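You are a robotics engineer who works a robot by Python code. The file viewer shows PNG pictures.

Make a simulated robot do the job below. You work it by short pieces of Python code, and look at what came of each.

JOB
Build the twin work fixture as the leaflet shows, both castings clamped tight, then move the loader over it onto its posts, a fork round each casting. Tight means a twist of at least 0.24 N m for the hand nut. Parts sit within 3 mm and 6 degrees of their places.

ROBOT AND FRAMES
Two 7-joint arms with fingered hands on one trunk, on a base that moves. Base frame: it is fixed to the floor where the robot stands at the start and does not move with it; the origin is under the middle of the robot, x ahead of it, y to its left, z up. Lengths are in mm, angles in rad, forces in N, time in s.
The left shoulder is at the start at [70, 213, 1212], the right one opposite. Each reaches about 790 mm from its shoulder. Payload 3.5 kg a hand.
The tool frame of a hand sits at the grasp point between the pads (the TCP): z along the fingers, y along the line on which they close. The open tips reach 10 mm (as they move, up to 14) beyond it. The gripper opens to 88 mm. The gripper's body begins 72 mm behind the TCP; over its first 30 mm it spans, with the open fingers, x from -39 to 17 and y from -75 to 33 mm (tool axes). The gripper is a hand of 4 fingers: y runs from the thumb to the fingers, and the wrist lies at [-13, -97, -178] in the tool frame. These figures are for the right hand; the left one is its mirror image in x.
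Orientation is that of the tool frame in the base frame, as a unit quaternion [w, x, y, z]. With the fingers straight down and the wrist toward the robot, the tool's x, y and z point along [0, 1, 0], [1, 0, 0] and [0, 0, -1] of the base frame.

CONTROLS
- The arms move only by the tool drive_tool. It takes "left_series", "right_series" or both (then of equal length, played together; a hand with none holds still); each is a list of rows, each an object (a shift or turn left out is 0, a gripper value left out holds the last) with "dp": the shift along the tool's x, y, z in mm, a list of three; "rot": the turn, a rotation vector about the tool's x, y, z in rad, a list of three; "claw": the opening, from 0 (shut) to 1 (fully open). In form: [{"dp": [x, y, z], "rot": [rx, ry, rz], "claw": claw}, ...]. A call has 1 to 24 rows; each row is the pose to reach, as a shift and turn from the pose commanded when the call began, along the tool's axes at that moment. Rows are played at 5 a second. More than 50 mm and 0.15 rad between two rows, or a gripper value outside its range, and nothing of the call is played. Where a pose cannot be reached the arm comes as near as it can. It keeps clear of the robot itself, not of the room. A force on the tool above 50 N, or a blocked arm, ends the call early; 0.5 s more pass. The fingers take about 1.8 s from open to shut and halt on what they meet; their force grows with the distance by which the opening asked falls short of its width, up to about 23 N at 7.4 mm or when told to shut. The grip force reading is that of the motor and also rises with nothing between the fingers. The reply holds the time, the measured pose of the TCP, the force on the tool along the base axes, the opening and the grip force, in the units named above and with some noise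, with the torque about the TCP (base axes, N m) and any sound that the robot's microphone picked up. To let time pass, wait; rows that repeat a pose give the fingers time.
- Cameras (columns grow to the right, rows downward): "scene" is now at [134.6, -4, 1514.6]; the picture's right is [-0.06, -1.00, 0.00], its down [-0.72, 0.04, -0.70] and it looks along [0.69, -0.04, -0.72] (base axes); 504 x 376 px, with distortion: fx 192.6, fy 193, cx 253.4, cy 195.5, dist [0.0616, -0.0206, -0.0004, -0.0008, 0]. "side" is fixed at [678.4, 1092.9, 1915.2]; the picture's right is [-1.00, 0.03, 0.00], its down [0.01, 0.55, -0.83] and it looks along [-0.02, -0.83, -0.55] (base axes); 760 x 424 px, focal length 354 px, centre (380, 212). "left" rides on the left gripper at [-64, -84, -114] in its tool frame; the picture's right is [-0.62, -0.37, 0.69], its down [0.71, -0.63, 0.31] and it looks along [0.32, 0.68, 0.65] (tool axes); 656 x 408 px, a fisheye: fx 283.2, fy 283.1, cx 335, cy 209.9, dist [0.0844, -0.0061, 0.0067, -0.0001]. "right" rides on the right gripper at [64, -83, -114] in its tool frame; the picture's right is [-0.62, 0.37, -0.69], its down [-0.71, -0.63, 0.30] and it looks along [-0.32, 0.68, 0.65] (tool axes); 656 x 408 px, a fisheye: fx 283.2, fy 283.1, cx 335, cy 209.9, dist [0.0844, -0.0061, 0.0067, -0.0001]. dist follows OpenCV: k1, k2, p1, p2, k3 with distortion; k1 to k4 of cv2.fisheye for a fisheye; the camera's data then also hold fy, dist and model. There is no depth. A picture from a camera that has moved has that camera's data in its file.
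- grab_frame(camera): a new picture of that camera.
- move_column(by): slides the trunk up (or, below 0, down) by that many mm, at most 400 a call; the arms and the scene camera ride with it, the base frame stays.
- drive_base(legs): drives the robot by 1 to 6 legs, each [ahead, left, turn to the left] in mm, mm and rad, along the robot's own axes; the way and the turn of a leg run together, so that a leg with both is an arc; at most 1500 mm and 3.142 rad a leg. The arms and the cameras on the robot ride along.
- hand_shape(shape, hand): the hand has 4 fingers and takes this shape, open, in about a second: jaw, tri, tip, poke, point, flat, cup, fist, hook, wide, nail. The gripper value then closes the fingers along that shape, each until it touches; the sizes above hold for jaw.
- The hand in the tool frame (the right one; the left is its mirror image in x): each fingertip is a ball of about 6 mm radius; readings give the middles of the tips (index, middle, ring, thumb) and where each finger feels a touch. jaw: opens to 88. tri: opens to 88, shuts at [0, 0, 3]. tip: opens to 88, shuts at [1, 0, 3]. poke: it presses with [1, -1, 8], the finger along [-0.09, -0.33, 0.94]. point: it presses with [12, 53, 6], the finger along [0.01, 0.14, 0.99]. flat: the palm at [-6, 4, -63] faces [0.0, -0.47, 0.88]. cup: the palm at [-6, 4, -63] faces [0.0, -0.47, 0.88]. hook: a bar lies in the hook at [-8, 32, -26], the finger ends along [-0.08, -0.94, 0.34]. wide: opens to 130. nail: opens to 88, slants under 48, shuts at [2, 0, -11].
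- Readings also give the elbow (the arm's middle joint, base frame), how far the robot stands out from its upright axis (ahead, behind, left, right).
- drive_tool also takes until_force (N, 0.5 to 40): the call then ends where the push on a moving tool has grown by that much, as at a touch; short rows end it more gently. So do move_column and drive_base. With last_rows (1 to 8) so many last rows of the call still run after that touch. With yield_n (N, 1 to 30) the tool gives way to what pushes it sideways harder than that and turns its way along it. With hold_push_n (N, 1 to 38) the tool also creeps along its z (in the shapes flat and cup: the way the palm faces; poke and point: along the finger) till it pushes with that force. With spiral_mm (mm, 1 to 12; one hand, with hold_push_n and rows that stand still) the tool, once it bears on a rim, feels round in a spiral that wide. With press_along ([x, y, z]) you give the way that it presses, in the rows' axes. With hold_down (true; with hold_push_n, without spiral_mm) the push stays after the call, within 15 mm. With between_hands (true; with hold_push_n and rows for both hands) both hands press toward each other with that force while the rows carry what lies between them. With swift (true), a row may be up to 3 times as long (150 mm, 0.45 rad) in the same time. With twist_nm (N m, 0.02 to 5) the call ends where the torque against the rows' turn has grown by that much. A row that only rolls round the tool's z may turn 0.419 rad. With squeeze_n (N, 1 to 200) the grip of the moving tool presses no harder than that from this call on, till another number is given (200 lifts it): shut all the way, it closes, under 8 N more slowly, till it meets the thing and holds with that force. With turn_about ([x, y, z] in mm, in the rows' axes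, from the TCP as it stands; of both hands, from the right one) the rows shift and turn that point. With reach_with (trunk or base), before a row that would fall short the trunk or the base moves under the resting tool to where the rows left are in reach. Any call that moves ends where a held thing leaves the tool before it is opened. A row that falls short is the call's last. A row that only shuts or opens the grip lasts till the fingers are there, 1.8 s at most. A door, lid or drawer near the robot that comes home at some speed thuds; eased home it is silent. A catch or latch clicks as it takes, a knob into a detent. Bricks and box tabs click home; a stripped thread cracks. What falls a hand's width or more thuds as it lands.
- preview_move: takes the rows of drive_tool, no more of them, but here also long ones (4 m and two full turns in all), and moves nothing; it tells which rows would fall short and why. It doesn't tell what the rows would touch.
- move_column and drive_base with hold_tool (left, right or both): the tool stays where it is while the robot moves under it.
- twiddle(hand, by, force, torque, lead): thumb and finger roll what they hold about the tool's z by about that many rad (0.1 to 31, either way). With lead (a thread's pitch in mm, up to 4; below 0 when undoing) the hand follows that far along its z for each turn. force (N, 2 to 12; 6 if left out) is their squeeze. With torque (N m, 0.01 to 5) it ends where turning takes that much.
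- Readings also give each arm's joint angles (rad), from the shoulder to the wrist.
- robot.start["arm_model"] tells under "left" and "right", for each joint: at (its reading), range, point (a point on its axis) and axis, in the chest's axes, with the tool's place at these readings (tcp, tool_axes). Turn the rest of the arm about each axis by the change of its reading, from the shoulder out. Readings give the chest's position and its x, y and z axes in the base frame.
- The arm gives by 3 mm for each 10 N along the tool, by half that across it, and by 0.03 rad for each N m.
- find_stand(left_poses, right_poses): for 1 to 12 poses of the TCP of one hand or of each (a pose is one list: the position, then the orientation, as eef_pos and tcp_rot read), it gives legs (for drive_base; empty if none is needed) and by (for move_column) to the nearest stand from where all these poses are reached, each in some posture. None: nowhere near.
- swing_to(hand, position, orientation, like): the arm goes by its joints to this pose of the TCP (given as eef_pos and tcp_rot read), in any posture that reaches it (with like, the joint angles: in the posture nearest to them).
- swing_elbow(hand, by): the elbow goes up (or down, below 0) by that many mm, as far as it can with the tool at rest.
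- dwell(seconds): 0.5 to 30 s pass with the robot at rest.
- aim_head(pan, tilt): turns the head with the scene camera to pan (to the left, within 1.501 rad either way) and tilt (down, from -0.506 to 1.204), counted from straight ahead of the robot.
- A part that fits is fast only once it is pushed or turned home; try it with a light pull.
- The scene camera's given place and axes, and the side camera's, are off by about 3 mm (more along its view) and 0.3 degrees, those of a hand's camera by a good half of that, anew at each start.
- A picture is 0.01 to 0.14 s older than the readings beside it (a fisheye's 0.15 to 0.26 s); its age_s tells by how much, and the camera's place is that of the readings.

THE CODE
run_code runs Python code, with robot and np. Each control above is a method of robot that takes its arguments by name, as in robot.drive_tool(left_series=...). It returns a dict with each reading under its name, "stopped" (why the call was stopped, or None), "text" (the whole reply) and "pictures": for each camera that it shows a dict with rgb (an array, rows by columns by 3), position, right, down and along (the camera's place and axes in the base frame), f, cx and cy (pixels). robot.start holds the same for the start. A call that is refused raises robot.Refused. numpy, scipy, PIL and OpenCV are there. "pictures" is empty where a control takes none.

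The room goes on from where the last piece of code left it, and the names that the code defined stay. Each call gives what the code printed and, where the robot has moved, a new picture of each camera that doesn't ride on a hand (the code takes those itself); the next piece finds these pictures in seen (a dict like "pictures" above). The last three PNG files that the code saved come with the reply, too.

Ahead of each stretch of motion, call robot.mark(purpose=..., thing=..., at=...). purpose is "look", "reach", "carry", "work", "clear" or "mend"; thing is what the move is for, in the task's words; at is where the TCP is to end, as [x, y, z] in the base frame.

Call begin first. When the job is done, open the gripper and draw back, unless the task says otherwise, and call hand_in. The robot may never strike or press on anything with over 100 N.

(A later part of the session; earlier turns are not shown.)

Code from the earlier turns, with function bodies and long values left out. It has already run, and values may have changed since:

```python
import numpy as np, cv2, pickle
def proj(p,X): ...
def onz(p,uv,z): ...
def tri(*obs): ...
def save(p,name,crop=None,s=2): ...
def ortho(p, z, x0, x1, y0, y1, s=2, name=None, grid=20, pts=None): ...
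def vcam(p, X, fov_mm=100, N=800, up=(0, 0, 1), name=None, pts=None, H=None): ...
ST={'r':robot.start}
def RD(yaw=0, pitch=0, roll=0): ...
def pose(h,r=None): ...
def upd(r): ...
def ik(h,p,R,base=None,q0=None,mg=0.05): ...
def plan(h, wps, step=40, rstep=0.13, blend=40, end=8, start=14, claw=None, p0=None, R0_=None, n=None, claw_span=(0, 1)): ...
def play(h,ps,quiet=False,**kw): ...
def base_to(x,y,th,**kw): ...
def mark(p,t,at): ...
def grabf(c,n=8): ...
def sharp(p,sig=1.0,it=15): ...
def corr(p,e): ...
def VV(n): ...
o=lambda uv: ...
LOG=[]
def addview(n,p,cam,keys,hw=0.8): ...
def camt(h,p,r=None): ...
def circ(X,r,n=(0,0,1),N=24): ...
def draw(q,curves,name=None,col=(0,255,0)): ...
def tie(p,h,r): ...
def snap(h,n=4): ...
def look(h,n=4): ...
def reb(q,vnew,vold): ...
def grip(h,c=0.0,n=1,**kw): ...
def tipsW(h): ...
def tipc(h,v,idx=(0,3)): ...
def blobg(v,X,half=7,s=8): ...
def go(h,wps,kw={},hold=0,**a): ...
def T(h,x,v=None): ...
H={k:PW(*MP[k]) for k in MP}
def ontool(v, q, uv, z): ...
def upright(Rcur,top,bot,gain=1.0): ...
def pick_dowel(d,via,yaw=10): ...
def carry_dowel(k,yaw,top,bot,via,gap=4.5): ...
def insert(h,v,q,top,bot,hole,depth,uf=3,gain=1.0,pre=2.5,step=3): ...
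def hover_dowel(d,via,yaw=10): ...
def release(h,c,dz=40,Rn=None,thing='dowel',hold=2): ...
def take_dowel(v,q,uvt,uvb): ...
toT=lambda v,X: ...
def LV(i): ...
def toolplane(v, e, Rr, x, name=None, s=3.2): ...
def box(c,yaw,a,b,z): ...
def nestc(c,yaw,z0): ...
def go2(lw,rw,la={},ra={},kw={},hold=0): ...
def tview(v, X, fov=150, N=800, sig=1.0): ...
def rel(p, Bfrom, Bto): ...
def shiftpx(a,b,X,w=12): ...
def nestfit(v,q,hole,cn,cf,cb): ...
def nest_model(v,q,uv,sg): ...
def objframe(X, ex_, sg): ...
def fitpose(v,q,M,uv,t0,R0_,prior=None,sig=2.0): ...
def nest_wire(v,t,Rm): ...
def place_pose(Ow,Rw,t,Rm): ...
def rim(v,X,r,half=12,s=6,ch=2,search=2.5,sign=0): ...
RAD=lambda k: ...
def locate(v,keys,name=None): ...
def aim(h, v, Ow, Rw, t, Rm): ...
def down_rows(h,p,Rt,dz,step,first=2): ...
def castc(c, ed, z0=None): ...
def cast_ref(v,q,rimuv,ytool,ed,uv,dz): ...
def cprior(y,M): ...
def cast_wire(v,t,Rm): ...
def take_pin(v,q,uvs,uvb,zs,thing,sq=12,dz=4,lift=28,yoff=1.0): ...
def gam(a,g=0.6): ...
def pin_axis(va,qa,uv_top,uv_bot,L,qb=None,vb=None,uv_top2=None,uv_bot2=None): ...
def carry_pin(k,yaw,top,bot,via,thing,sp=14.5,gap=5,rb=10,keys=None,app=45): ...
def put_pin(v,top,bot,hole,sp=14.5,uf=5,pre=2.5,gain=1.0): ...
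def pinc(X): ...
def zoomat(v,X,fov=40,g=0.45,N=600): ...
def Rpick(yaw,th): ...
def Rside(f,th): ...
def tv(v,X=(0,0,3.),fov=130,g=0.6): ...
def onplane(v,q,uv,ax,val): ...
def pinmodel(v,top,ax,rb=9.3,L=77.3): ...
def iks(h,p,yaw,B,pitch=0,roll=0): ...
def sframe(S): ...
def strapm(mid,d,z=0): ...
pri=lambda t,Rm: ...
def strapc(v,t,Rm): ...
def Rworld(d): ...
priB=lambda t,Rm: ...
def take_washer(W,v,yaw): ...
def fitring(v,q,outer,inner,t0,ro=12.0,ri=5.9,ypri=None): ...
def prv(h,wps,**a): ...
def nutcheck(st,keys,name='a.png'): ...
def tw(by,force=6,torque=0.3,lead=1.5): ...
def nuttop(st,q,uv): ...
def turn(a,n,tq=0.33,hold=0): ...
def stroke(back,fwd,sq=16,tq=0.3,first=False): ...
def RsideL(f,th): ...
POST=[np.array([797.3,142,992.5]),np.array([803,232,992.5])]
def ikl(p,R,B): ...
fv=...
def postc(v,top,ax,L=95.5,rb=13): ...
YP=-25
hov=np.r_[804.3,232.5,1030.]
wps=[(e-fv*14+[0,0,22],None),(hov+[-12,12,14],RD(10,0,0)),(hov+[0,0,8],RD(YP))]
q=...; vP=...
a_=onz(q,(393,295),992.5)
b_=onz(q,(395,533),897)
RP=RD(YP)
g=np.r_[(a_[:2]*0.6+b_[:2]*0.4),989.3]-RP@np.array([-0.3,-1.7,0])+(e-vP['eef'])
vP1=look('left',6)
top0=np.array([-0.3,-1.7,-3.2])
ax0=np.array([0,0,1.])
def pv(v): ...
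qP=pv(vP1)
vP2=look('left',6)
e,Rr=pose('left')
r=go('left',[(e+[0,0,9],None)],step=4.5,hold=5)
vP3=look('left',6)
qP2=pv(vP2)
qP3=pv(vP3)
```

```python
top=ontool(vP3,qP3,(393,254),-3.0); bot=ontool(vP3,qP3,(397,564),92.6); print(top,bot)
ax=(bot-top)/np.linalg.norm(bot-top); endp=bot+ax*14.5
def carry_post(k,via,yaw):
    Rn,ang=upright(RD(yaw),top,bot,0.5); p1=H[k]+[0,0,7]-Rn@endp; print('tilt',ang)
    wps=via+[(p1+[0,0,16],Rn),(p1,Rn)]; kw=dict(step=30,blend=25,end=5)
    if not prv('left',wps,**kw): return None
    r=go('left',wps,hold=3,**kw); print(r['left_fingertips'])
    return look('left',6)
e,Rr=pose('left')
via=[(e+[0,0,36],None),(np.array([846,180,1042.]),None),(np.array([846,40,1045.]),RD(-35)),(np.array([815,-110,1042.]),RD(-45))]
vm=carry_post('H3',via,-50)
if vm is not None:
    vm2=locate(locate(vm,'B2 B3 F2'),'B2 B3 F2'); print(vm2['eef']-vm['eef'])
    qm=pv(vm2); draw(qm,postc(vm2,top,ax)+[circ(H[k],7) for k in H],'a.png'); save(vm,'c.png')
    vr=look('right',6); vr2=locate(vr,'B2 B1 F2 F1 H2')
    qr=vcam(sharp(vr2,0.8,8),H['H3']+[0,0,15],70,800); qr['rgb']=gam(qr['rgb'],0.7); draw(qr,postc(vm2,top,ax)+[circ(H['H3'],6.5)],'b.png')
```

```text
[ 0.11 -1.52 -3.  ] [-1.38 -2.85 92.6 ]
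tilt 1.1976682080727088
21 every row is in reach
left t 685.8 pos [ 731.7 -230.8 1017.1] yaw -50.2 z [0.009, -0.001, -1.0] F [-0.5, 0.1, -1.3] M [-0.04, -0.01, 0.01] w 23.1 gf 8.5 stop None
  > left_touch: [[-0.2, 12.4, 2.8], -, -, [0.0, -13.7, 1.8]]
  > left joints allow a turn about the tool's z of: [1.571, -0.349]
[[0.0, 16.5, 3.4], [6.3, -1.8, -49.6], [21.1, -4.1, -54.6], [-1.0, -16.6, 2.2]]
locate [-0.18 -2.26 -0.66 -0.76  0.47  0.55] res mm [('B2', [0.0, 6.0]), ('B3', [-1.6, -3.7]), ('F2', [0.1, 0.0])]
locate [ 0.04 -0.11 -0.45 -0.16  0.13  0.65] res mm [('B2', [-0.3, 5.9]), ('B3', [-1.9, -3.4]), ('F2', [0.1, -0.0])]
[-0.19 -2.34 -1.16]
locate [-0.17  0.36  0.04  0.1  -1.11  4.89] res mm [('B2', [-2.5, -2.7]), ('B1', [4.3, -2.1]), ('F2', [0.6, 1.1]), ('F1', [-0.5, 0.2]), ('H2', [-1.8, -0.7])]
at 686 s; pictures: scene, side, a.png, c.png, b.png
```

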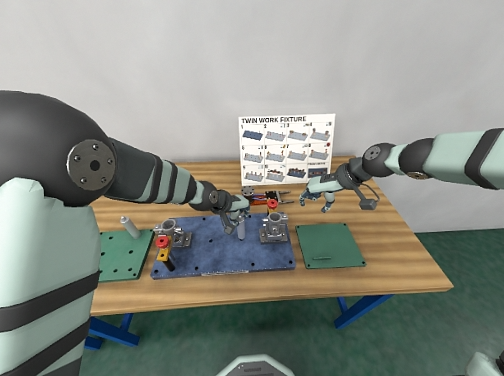

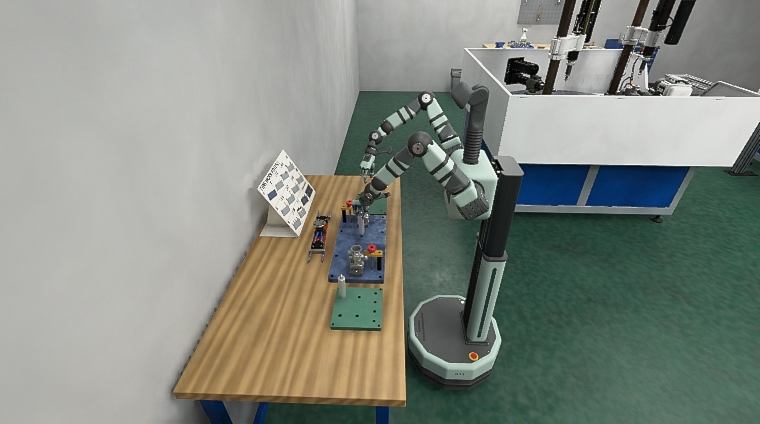

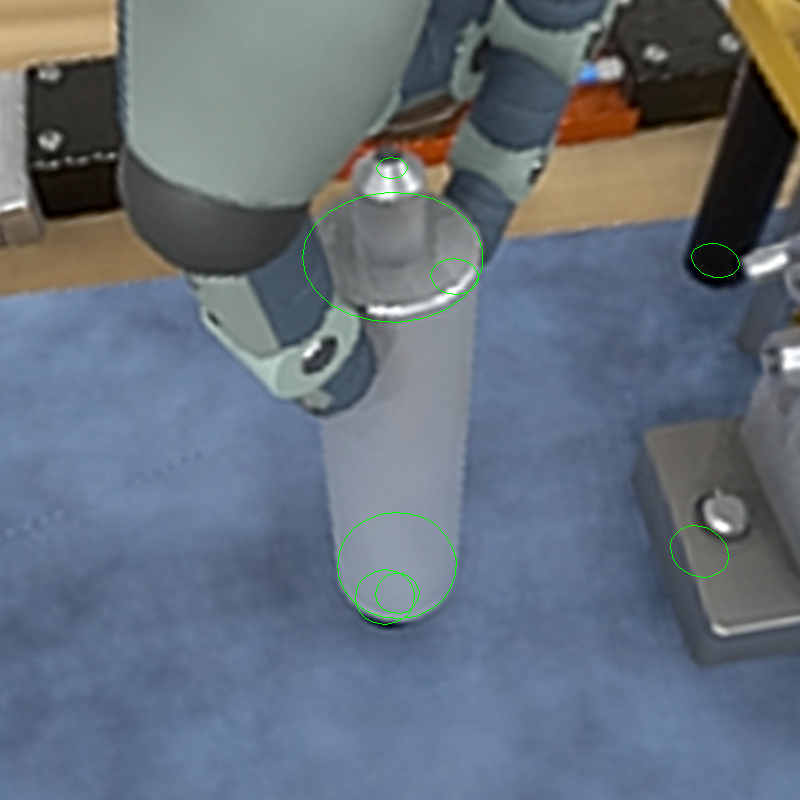

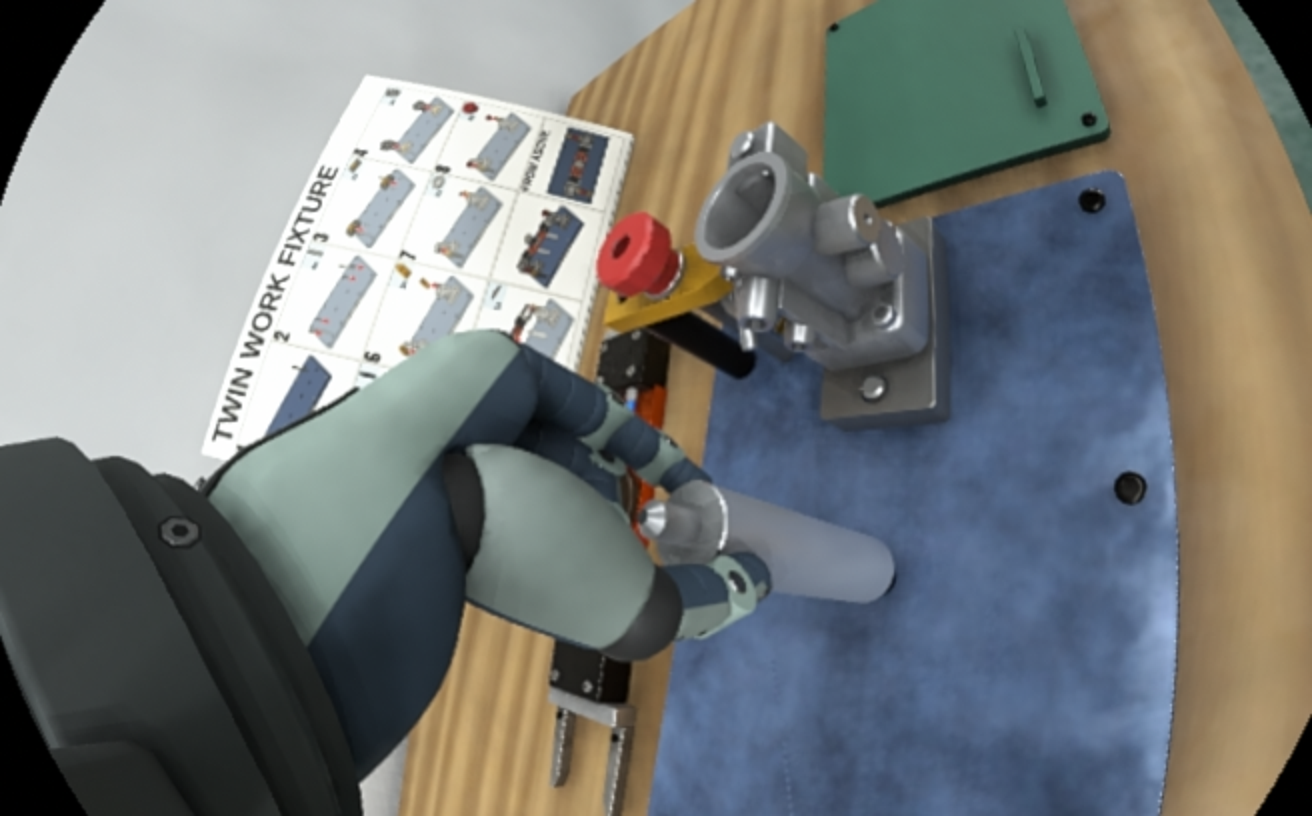

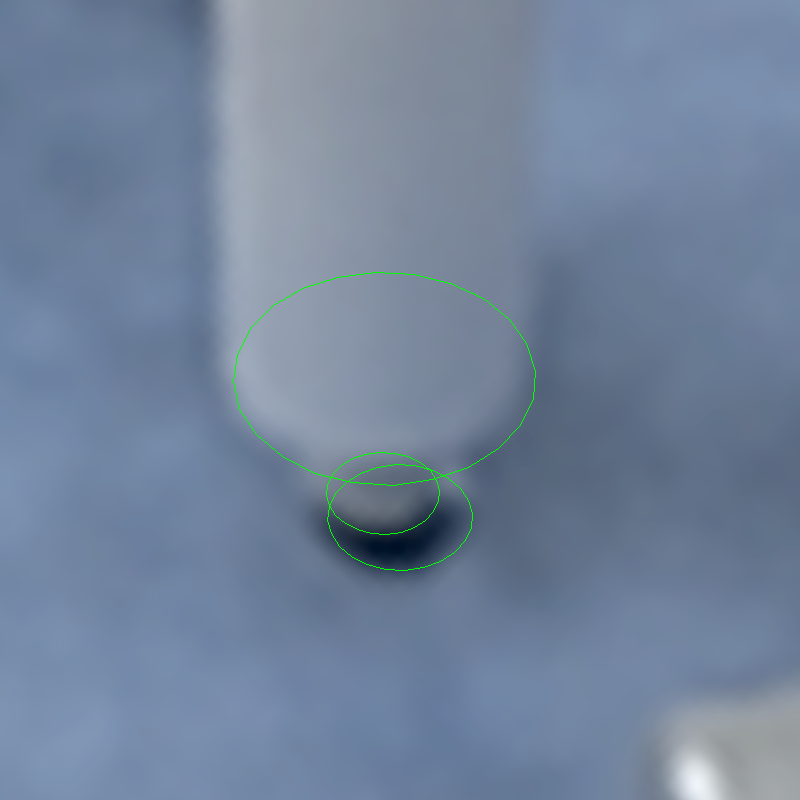

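```python
vm2=locate(locate(vm,'F2 F3'),'F2 F3'); print(vm2['eef']-vm['eef'])
ql=vcam(sharp(vm2,0.8,8),H['H3']+[0,0,15],70,800); ql['rgb']=gam(ql['rgb'],0.7); draw(ql,postc(vm2,top,ax)+[circ(H['H3'],6.5)],'a.png')
qr=vcam(sharp(vr,0.8,8),H['H3']+[0,0,15],70,800); qr['rgb']=gam(qr['rgb'],1.0); draw(qr,[circ(H['H3'],6.5)],'b.png')
print(ql['right'],qr['right'],ql['along'],qr['along'],T('',endp,vm2))
```

```text
locate [-0.3  -1.9   0.68 -1.    0.19 -0.21] res mm [('F2', [-0.0, 0.0]), ('F3', [0.0, 0.1])]
locate [-0.01  0.03  0.13 -0.06  0.01 -0.06] res mm [('F2', [-0.0, -0.0]), ('F3', [0.0, 0.0])]
[-0.34 -2.01  0.82]
[-0.19 -0.98  0.  ] [ 0.89 -0.46  0.  ] [ 0.44 -0.08 -0.89] [ 0.33  0.62 -0.71] [ 729.19 -231.79  910.8 ]
at 686 s; pictures: a.png, b.png
```

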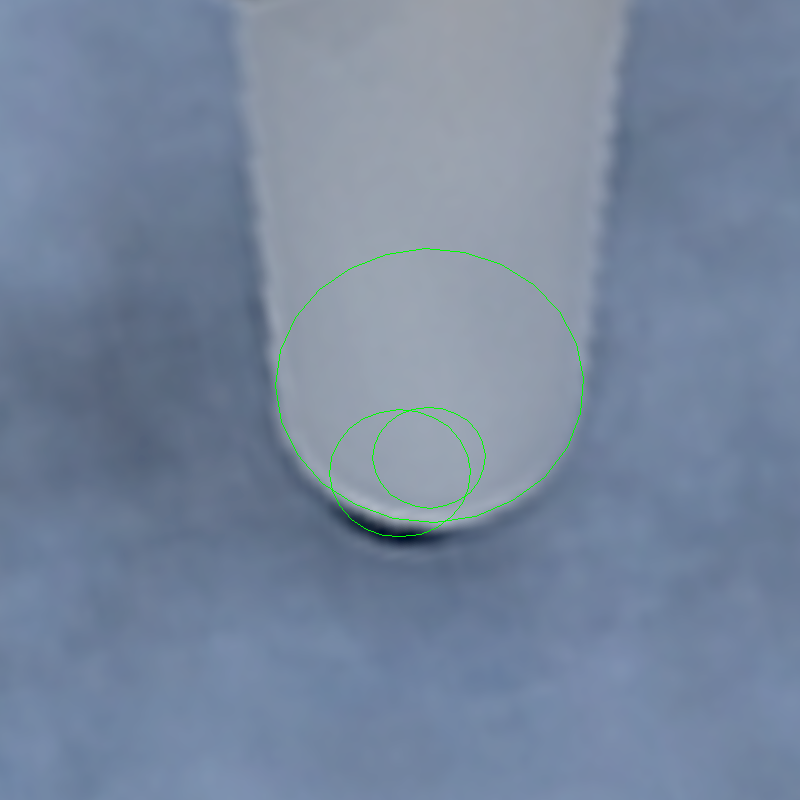

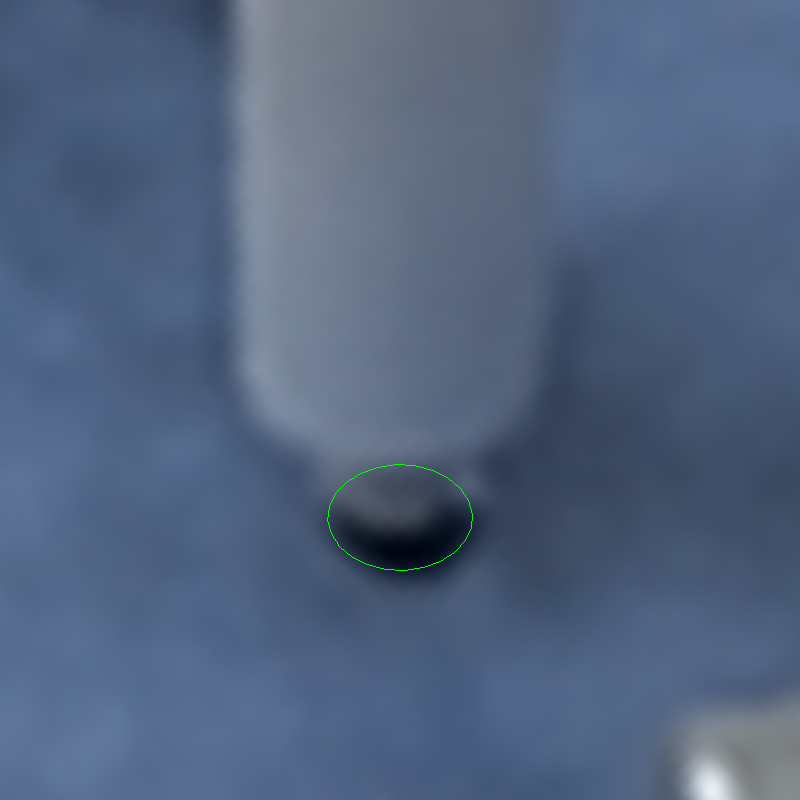

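```python
def drop_post(sh,gap,uf=3):
    e,Rr=pose('left'); p=e+[sh[0],sh[1],0]
    ps=[[p-[0,0,dz],Rr,None] for dz in [1.5,3,gap-3]+list(np.arange(gap-1,gap+17.6,2.3))]
    r=play('left',ps,until_force=uf); print('went down',e[2]-r['left_eef_pos'][2]); return r
r=drop_post((2.5,2.3),8.5)
vm=look('left',6); draw(pv(vm),postc(vm,top,ax),'a.png')
vr=look('right',6); qr=vcam(sharp(vr,0.8,8),H['H3']+[0,0,15],70,800); draw(qr,[circ(H['H3'],13)],'b.png')
```

```text
left t 688.9 pos [ 733.5 -228.5  993.5] yaw -50.2 z [0.009, -0.001, -1.0] F [-0.5, 0.1, 0.3] M [-0.02, 0.02, -0.02] w 23.7 gf 8.1 stop stopped in row 12 (left hand): the force on the tool changed by as much as was asked; the commanded pose now lies on the row's line, as far along as the tool got
  > left_touch: [[1.3, 12.2, 2.1], -, -, [-0.5, -13.3, 1.7]]
  > left joints allow a turn about the tool's z of: [1.745, -0.175]
  > stopped in row 12 (left hand): the force on the tool changed by as much as was asked; the commanded pose now lies on the row's line, as far along as the tool got
went down 23.600000000000023
at 689 s; pictures: scene, side, a.png, b.png
```

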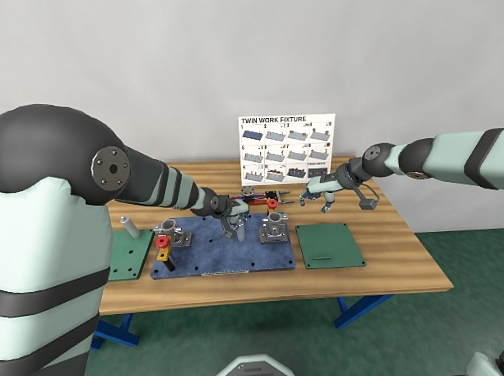

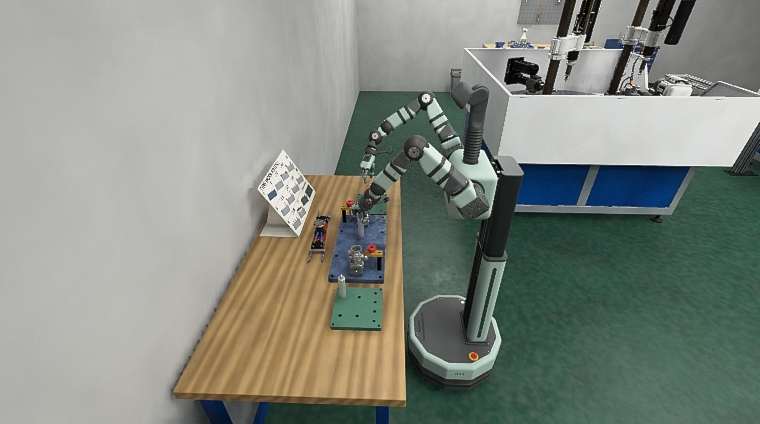

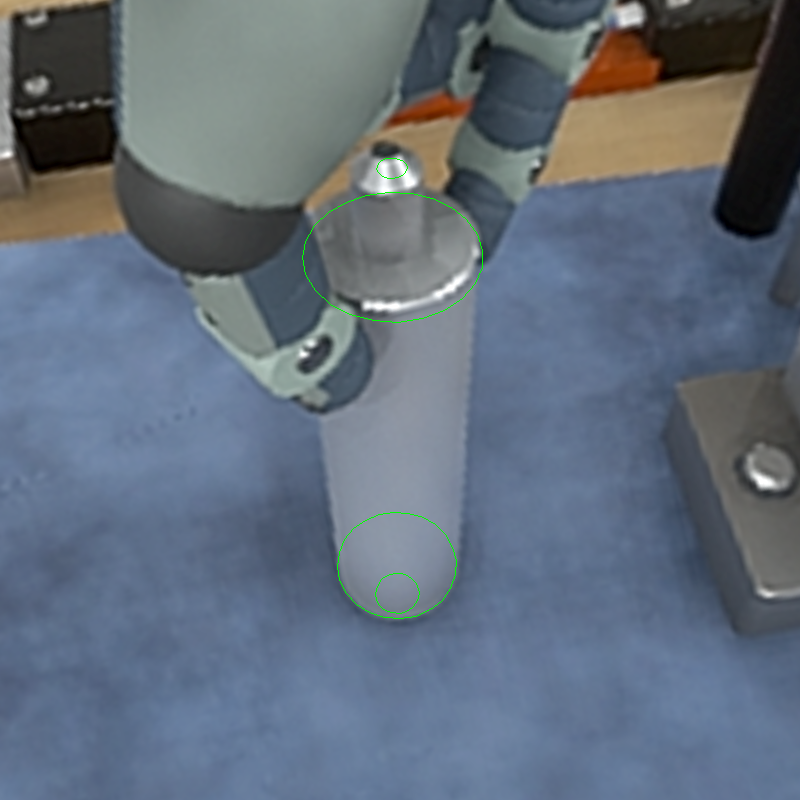

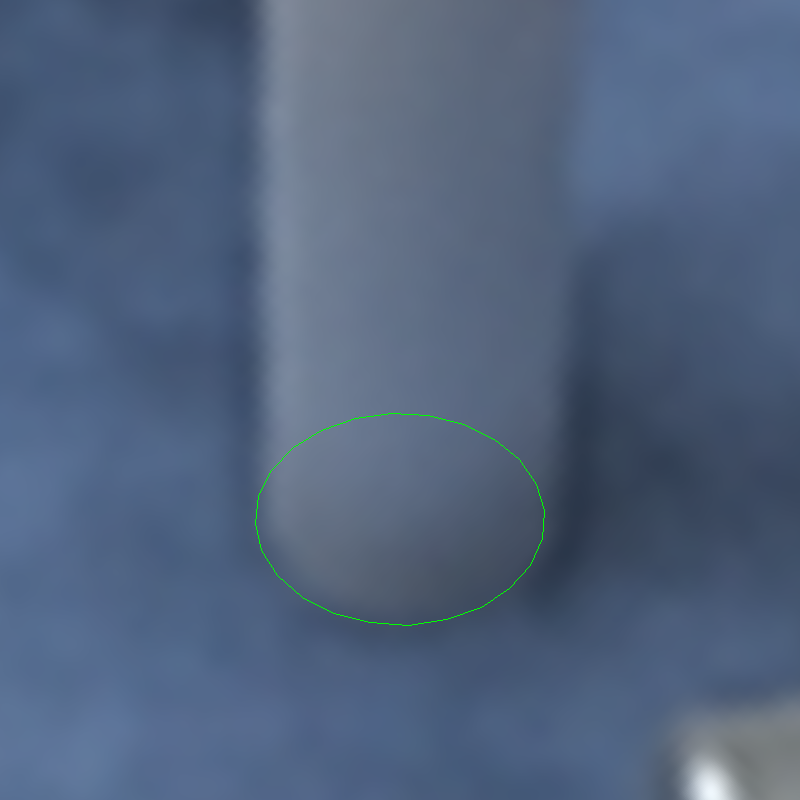

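```python
e,Rr=pose('left'); mark('clear','post',e+[0,0,45]); grip('left',42/88,1)
mark('reach','post',POST[0]-[0,0,3])
hov=np.array([798,143.5,1027.])
wps=[(e+[0,0,50],None),(np.array([770,-120,1056.]),RD(-48)),(hov+[0,-45,24],RD(-35)),(hov,RD(-32))]
kw=dict(step=42,blend=18)
if prv('left',wps,**kw):
    go('left',wps,hold=2,**kw)
    vP=look('left',6); q=vcam(sharp(vP,0.8,8),POST[0]-[0,0,35],150,800); q['rgb']=gam(q['rgb'],0.8)
    Pq=POST[0]; draw(q,[circ(Pq,13),circ(Pq+[0,0,16],2),circ(Pq-[0,0,95.5],13)],'a.png')
```

```text
left t 690.4 pos [ 733.4 -228.4  993.3] yaw -50.2 z [0.009, -0.001, -1.0] F [-0.3, -1.0, -0.6] M [0.0, 0.03, -0.02] w 40.8 gf 0.1 stop None
  > left joints allow a turn about the tool's z of: [1.745, -0.175]
  tips [[-0.2, 26.5, 3.0], [7.4, -2.7, -40.3], [21.8, -5.3, -46.7], [0.3, -27.4, 3.1]]
14 every row is in reach
left t 694.4 pos [ 798.1  142.5 1027.7] yaw -32.1 z [-0.001, -0.003, -1.0] F [0.0, 0.0, -0.2] M [-0.01, -0.02, -0.01] w 40.8 gf 0.1 stop None
  > left joints allow a turn about the tool's z of: [0.873, -3.142]
at 694 s; pictures: scene, side, a.png
```

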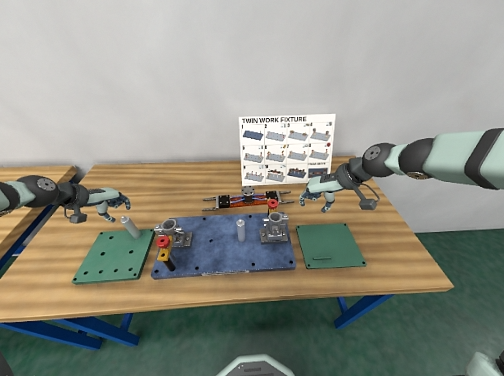

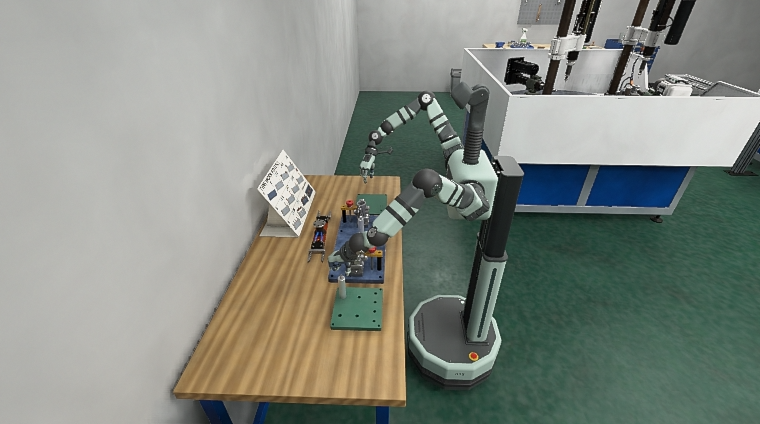

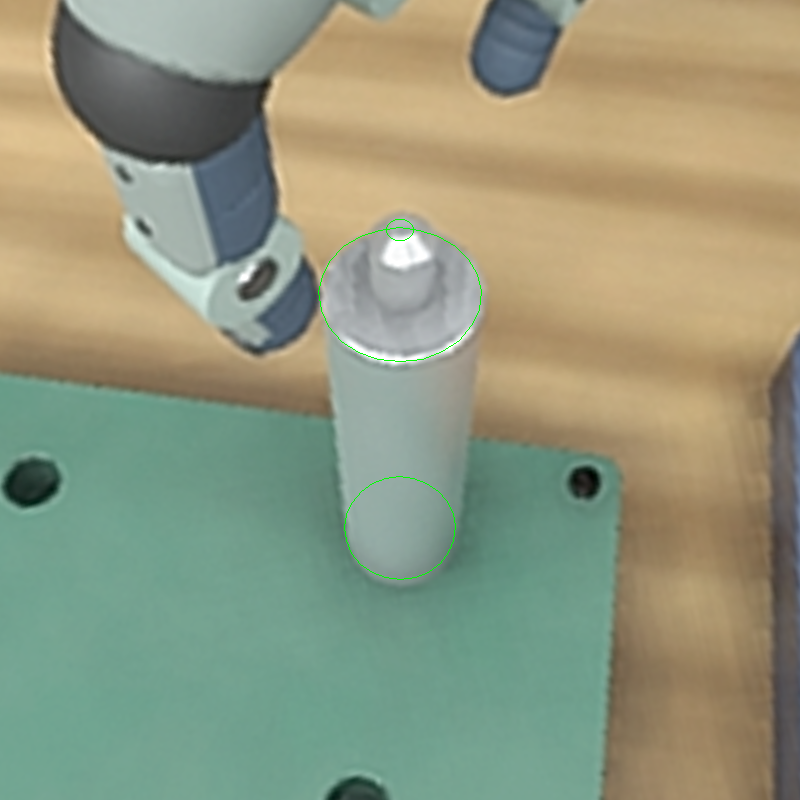

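```python
a_=onz(q,(403,296),992.5); b_=onz(q,(403,533),897); print(a_,b_)
RP=RD(-32); e,Rr=pose('left'); g=np.r_[(a_[:2]*0.6+b_[:2]*0.4),989.3]-RP@np.array([-0.2,-1.0,0])+(e-vP['eef'])
r=go('left',[(g+[0,0,16],RP),(g,RP)],step=11,hold=2,end=4,blend=6,kw=dict(until_force=3))
vP1=look('left',6); top0=np.array([0,-1.2,-3.2])
qP=pv(vP1); draw(qP,postc(vP1,top0,ax0),'a.png'); print(r['left_fingertips'])
```

```text
[796.65 141.46 992.5 ] [795.87 141.16 897.  ]
left t 696.5 pos [798.  143.  988.6] yaw -32.0 z [0.001, 0.003, -1.0] F [0.9, 0.4, 0.0] M [0.0, -0.01, -0.02] w 40.8 gf 0.0 stop None
  > left joints allow a turn about the tool's z of: [1.222, -3.142]
[[-0.2, 26.5, 3.0], [7.4, -2.7, -40.3], [21.8, -5.3, -46.7], [0.3, -27.4, 3.1]]
at 697 s; pictures: scene, side, a.png
```

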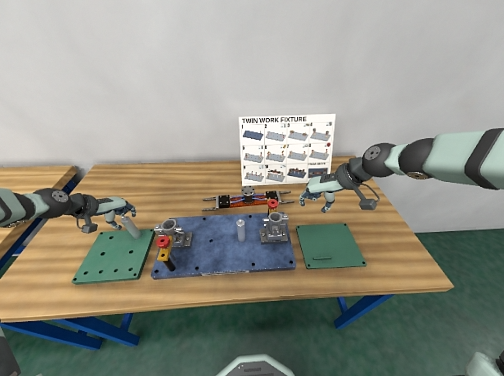

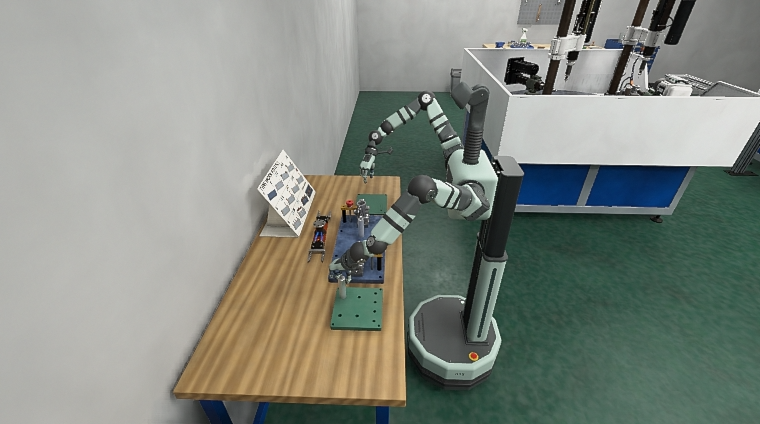

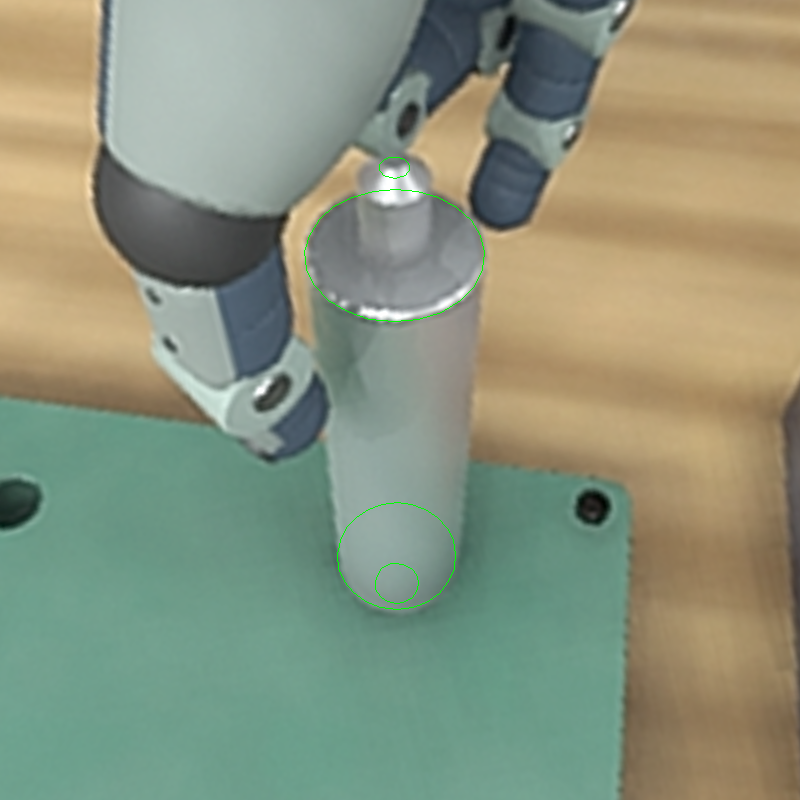

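```python
r=grip('left',0.0,2,squeeze_n=8)
tt=r['left_touch']; ok=tt[0] is not None and tt[3] is not None and abs(tt[0][0]+tt[3][0])/2<1.8
if ok:
    mark('carry','post',H['H2']+[0,0,92])
    top=np.array([0,-1.3,-3.2]); bot=np.array([-0.9,-1.8,92.3]); ax=(bot-top)/np.linalg.norm(bot-top); endp=bot+ax*14.5
    e,Rr=pose('left'); Rn=RD(-48); p1=H['H2']+[1.5,2.0,7]-Rn@endp
    wps=[(e+[0,0,22],None),(e+[4,-4,46],None),(np.array([835,50,1045.]),RD(-38)),(np.array([825,-60,1042.]),RD(-45)),(p1+[12,0,20],Rn),(p1,Rn)]; kw=dict(step=28,start=8,blend=20,end=5)
    if prv('left',wps,**kw):
        r=go('left',wps,hold=3,**kw); print(r['left_fingertips'])
        vm=look('left',6); vm2=locate(locate(vm,'F1 F2 F3'),'F1 F2 F3'); print(vm2['eef']-vm['eef'],T('',endp,vm2))
        ql=vcam(sharp(vm2,0.8,8),H['H2']+[0,0,15],70,800); ql['rgb']=gam(ql['rgb'],0.7); draw(ql,postc(vm2,top,ax)+[circ(H['H2'],6.5)],'a.png')
        vr=look('right',8); qr=vcam(sharp(vr,0.8,8),H['H2']+[0,0,15],70,800); draw(qr,[circ(H['H2'],6.5)],'b.png'); draw(pv(vm2),postc(vm2,top,ax),'c.png')
        print(ql['right'],qr['right'])
```

```text
left t 698.3 pos [797.7 142.8 988.5] yaw -32.0 z [-0.0, 0.004, -1.0] F [-0.3, -0.8, 0.0] M [-0.01, 0.01, 0.05] w 20.8 gf 3.7 stop None
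  > left_touch: [[0.3, 11.8, 3.8], -, -, [-0.1, -14.3, 2.2]]
  > left joints allow a turn about the tool's z of: [1.222, -3.142]
  tips [[-0.5, 15.9, 3.9], [6.5, -3.0, -45.2], [20.9, -5.4, -50.6], [0.2, -17.5, 2.7]]
16 every row is in reach
left t 702.8 pos [ 742.5 -119.5 1017.3] yaw -48.1 z [0.001, -0.004, -1.0] F [0.6, 0.2, -1.3] M [0.0, -0.02, 0.0] w 20.5 gf 7.9 stop None
  > left_touch: [[-0.6, 11.2, 3.3], -, -, [-0.6, -14.6, 3.3]]
  > left joints allow a turn about the tool's z of: [3.316, -0.873]
[[-0.5, 16.1, 2.9], [7.6, -1.4, -50.3], [21.0, -4.0, -55.3], [-1.4, -17.6, 3.3]]
locate [ 0.78 -4.    0.59 -0.83 -0.42  0.36] res mm [('F1', [0.0, -0.0]), ('F2', [-0.0, 0.2]), ('F3', [-0.0, -0.1])]
locate [ 0.   -0.08  0.08  0.19 -0.02  0.02] res mm [('F1', [0.0, -0.0]), ('F2', [-0.0, 0.1]), ('F3', [0.0, -0.2])]
[ 0.84 -4.11  0.73] [ 741.49 -123.45  911.22]
[-0.16 -0.99  0.  ] [ 0.93 -0.36  0.  ]
at 703 s; pictures: scene, side, a.png, b.png, c.png
```

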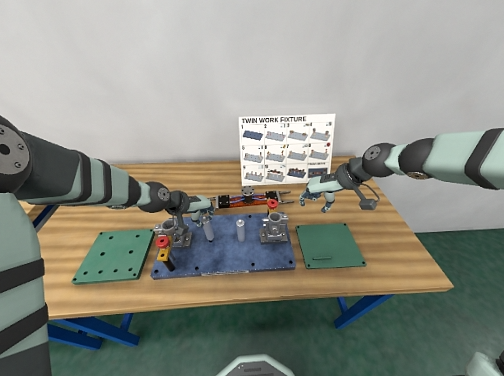

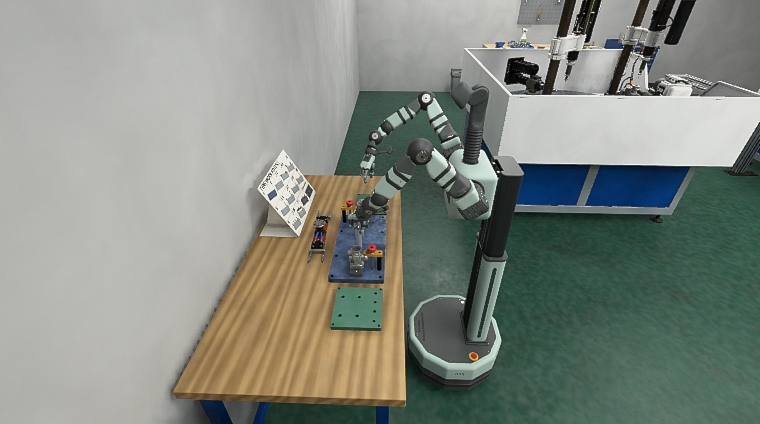

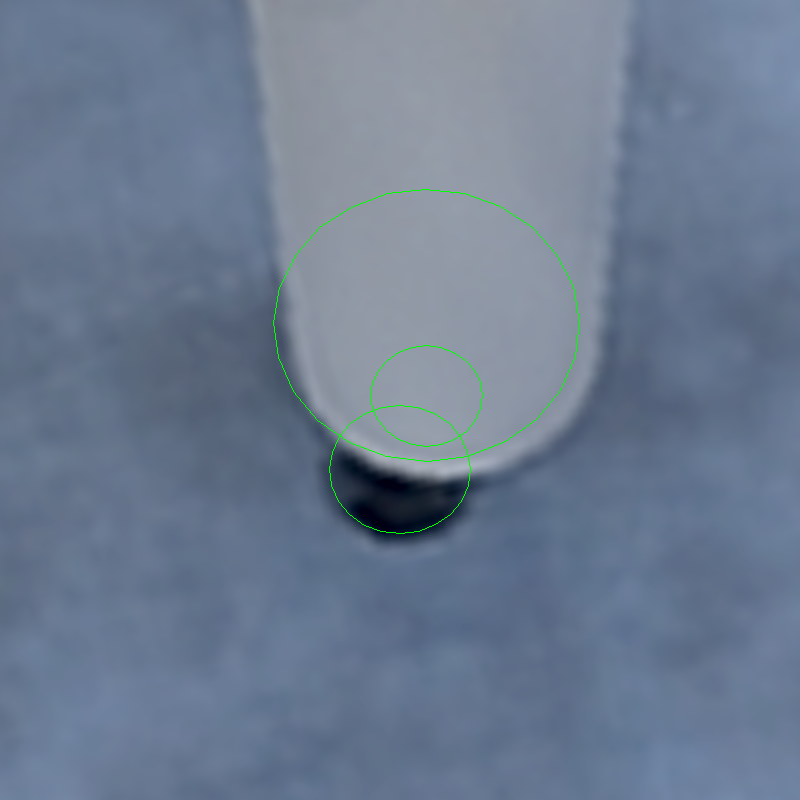

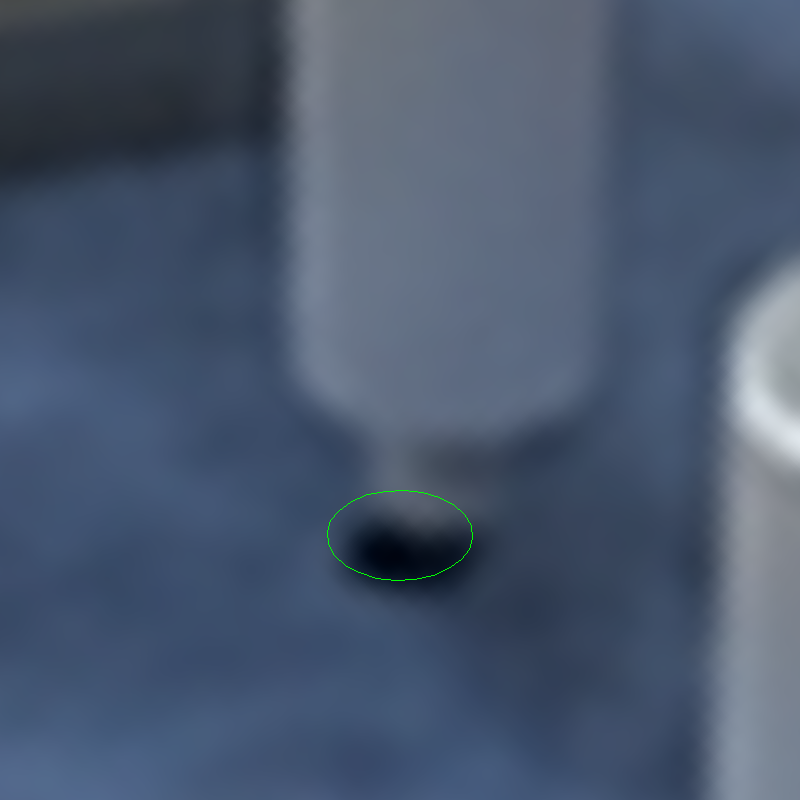

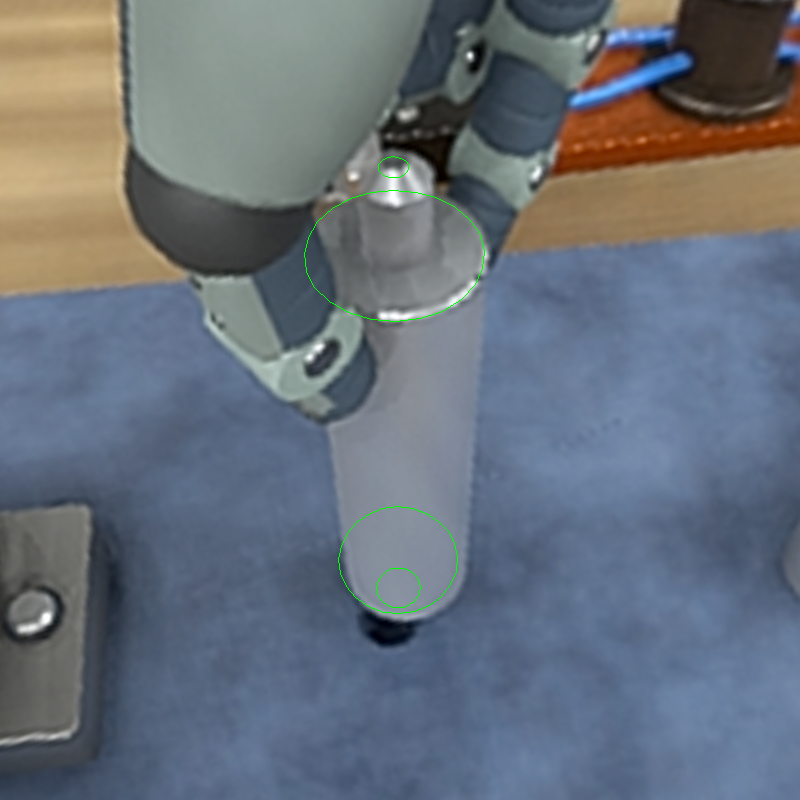

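```python
r=drop_post((-1.0,4.3),8.6)
vm=look('left',6); draw(pv(vm),postc(vm,top,ax),'a.png')
vr=look('right',6); qr=vcam(sharp(vr,0.8,8),H['H2']+[0,0,15],70,800); draw(qr,[circ(H['H2'],13)],'b.png')
```

```text
left t 706.0 pos [ 742.3 -116.8  993.4] yaw -48.1 z [0.001, -0.004, -1.0] F [0.2, -1.1, -0.5] M [0.0, 0.01, 0.03] w 20.6 gf 7.9 stop stopped in row 12 (left hand): the force on the tool changed by as much as was asked; the commanded pose now lies on the row's line, as far along as the tool got
  > left_touch: [[-0.8, 12.2, 3.2], -, -, [-2.4, -14.4, 3.5]]
  > left joints allow a turn about the tool's z of: [3.142, -0.873]
  > stopped in row 12 (left hand): the force on the tool changed by as much as was asked; the commanded pose now lies on the row's line, as far along as the tool got
went down 23.899999999999977
at 706 s; pictures: scene, side, a.png, b.png
```

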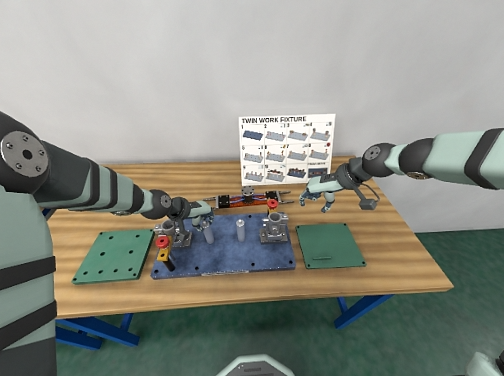

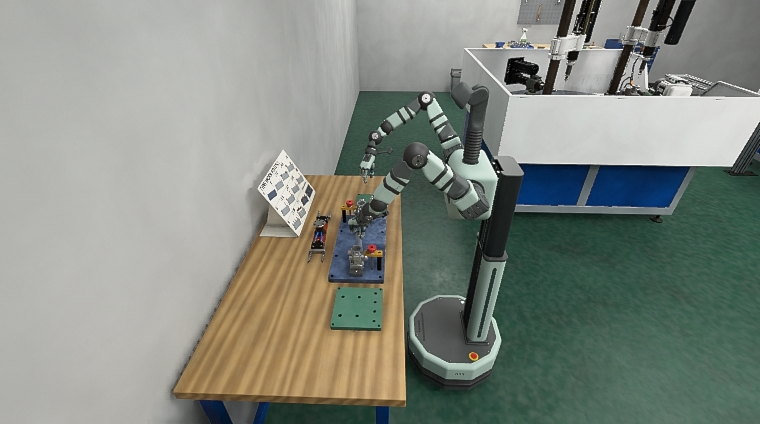

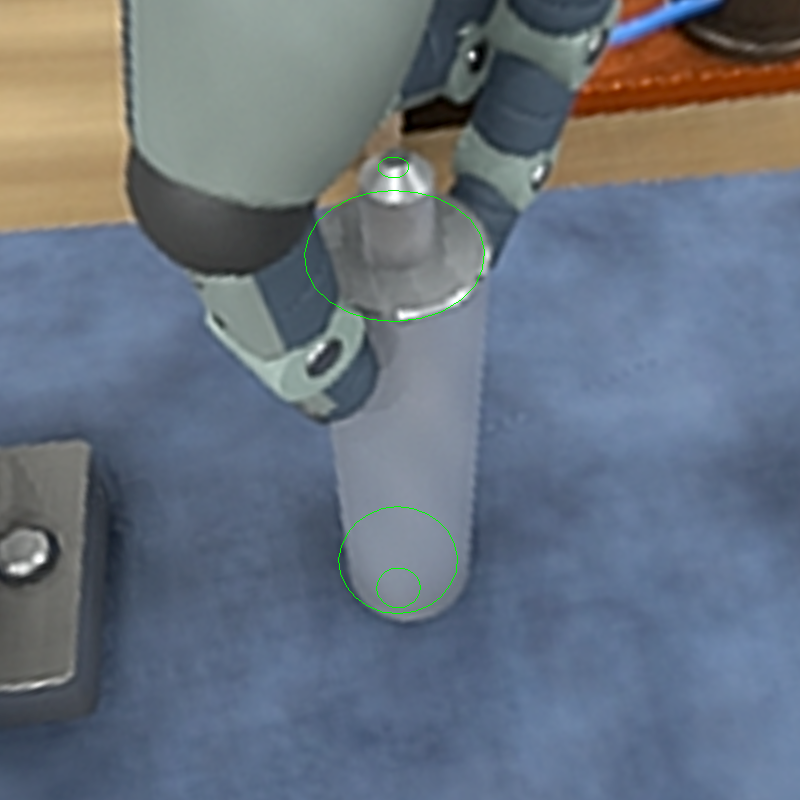

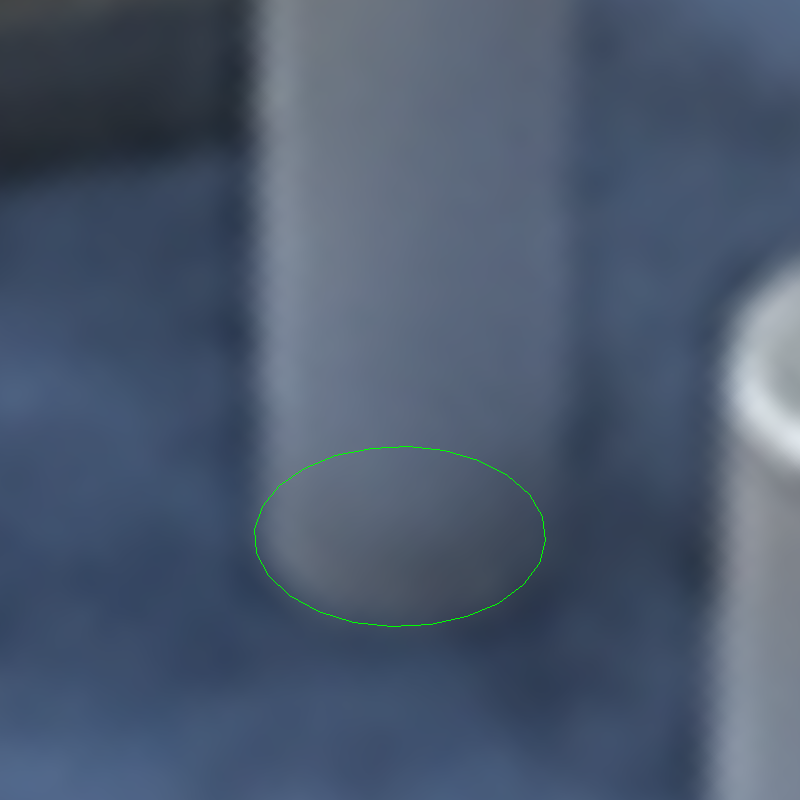

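```python
import inspect
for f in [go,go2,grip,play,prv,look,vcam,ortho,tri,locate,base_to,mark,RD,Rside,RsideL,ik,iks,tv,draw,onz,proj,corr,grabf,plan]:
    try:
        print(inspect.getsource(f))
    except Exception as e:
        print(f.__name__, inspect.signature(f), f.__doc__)
print(pose('left'),pose('right'))
print(len(LOG))
```

```text
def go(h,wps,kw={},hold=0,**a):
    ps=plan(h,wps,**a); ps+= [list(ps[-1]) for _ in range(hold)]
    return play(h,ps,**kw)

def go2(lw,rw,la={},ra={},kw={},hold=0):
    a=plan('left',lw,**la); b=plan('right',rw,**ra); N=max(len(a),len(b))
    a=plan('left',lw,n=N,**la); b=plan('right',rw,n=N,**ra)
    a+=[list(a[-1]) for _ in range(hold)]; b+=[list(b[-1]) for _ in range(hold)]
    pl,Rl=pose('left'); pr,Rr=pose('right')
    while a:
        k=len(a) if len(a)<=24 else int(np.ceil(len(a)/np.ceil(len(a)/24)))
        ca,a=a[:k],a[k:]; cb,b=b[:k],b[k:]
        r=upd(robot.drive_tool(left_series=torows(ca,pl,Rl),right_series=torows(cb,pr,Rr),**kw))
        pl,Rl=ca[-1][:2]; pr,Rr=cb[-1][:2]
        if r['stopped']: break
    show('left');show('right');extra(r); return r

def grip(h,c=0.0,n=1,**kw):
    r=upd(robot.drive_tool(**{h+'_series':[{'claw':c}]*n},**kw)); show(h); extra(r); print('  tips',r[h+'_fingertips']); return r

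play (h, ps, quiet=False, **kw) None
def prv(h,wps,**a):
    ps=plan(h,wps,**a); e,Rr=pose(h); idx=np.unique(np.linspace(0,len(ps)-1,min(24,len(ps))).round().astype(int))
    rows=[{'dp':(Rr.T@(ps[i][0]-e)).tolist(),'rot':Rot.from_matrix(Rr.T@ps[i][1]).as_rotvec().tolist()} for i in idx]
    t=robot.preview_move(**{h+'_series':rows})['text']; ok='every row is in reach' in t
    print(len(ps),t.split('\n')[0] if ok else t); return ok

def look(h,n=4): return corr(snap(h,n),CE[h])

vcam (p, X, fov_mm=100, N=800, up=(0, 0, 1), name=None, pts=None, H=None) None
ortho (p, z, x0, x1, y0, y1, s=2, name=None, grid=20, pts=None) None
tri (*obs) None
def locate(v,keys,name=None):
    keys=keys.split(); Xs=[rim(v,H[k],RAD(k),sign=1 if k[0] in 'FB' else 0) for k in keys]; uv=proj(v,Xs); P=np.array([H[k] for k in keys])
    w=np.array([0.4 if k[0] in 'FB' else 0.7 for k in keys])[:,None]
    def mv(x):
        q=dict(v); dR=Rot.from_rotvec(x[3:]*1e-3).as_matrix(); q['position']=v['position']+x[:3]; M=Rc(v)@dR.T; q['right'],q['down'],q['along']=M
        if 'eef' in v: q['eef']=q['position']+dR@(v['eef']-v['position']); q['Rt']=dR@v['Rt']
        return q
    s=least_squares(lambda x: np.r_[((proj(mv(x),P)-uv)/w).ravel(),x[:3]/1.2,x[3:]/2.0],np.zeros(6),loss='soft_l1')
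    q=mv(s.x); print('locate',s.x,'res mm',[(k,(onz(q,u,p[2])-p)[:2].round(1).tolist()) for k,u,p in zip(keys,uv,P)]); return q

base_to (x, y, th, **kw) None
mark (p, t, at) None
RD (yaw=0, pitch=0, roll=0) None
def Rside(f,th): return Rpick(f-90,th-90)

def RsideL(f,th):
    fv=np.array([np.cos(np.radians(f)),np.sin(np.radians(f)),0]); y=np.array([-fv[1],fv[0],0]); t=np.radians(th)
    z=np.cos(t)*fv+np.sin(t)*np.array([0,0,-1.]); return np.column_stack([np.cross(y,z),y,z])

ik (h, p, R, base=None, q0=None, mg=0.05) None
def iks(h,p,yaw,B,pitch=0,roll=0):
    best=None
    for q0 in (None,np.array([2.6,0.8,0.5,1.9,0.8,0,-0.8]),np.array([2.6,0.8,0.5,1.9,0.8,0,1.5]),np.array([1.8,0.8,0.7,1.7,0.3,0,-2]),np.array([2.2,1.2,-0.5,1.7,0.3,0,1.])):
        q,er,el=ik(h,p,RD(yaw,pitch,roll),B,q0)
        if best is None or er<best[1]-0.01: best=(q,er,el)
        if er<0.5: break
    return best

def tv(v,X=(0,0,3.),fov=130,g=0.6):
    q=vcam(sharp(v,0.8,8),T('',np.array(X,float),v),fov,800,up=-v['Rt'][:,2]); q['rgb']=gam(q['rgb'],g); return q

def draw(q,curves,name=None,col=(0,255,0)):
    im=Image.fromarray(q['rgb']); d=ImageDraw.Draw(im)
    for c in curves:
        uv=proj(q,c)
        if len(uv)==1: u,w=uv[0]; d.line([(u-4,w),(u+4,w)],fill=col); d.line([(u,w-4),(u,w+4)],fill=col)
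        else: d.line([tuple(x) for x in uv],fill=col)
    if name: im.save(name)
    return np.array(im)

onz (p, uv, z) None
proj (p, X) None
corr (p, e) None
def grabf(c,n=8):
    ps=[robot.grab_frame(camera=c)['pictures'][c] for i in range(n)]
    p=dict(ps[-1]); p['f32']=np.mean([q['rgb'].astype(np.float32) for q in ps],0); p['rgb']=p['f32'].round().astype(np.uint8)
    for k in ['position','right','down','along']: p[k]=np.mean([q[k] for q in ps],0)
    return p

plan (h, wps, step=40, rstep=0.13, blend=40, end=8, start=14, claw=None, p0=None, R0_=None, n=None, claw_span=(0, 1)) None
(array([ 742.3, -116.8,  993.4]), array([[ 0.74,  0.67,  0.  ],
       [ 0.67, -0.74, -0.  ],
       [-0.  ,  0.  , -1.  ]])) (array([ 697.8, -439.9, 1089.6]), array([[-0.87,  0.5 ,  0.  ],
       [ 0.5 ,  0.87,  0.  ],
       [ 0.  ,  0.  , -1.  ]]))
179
at 706 s; pictures: none, as the robot has not moved
```

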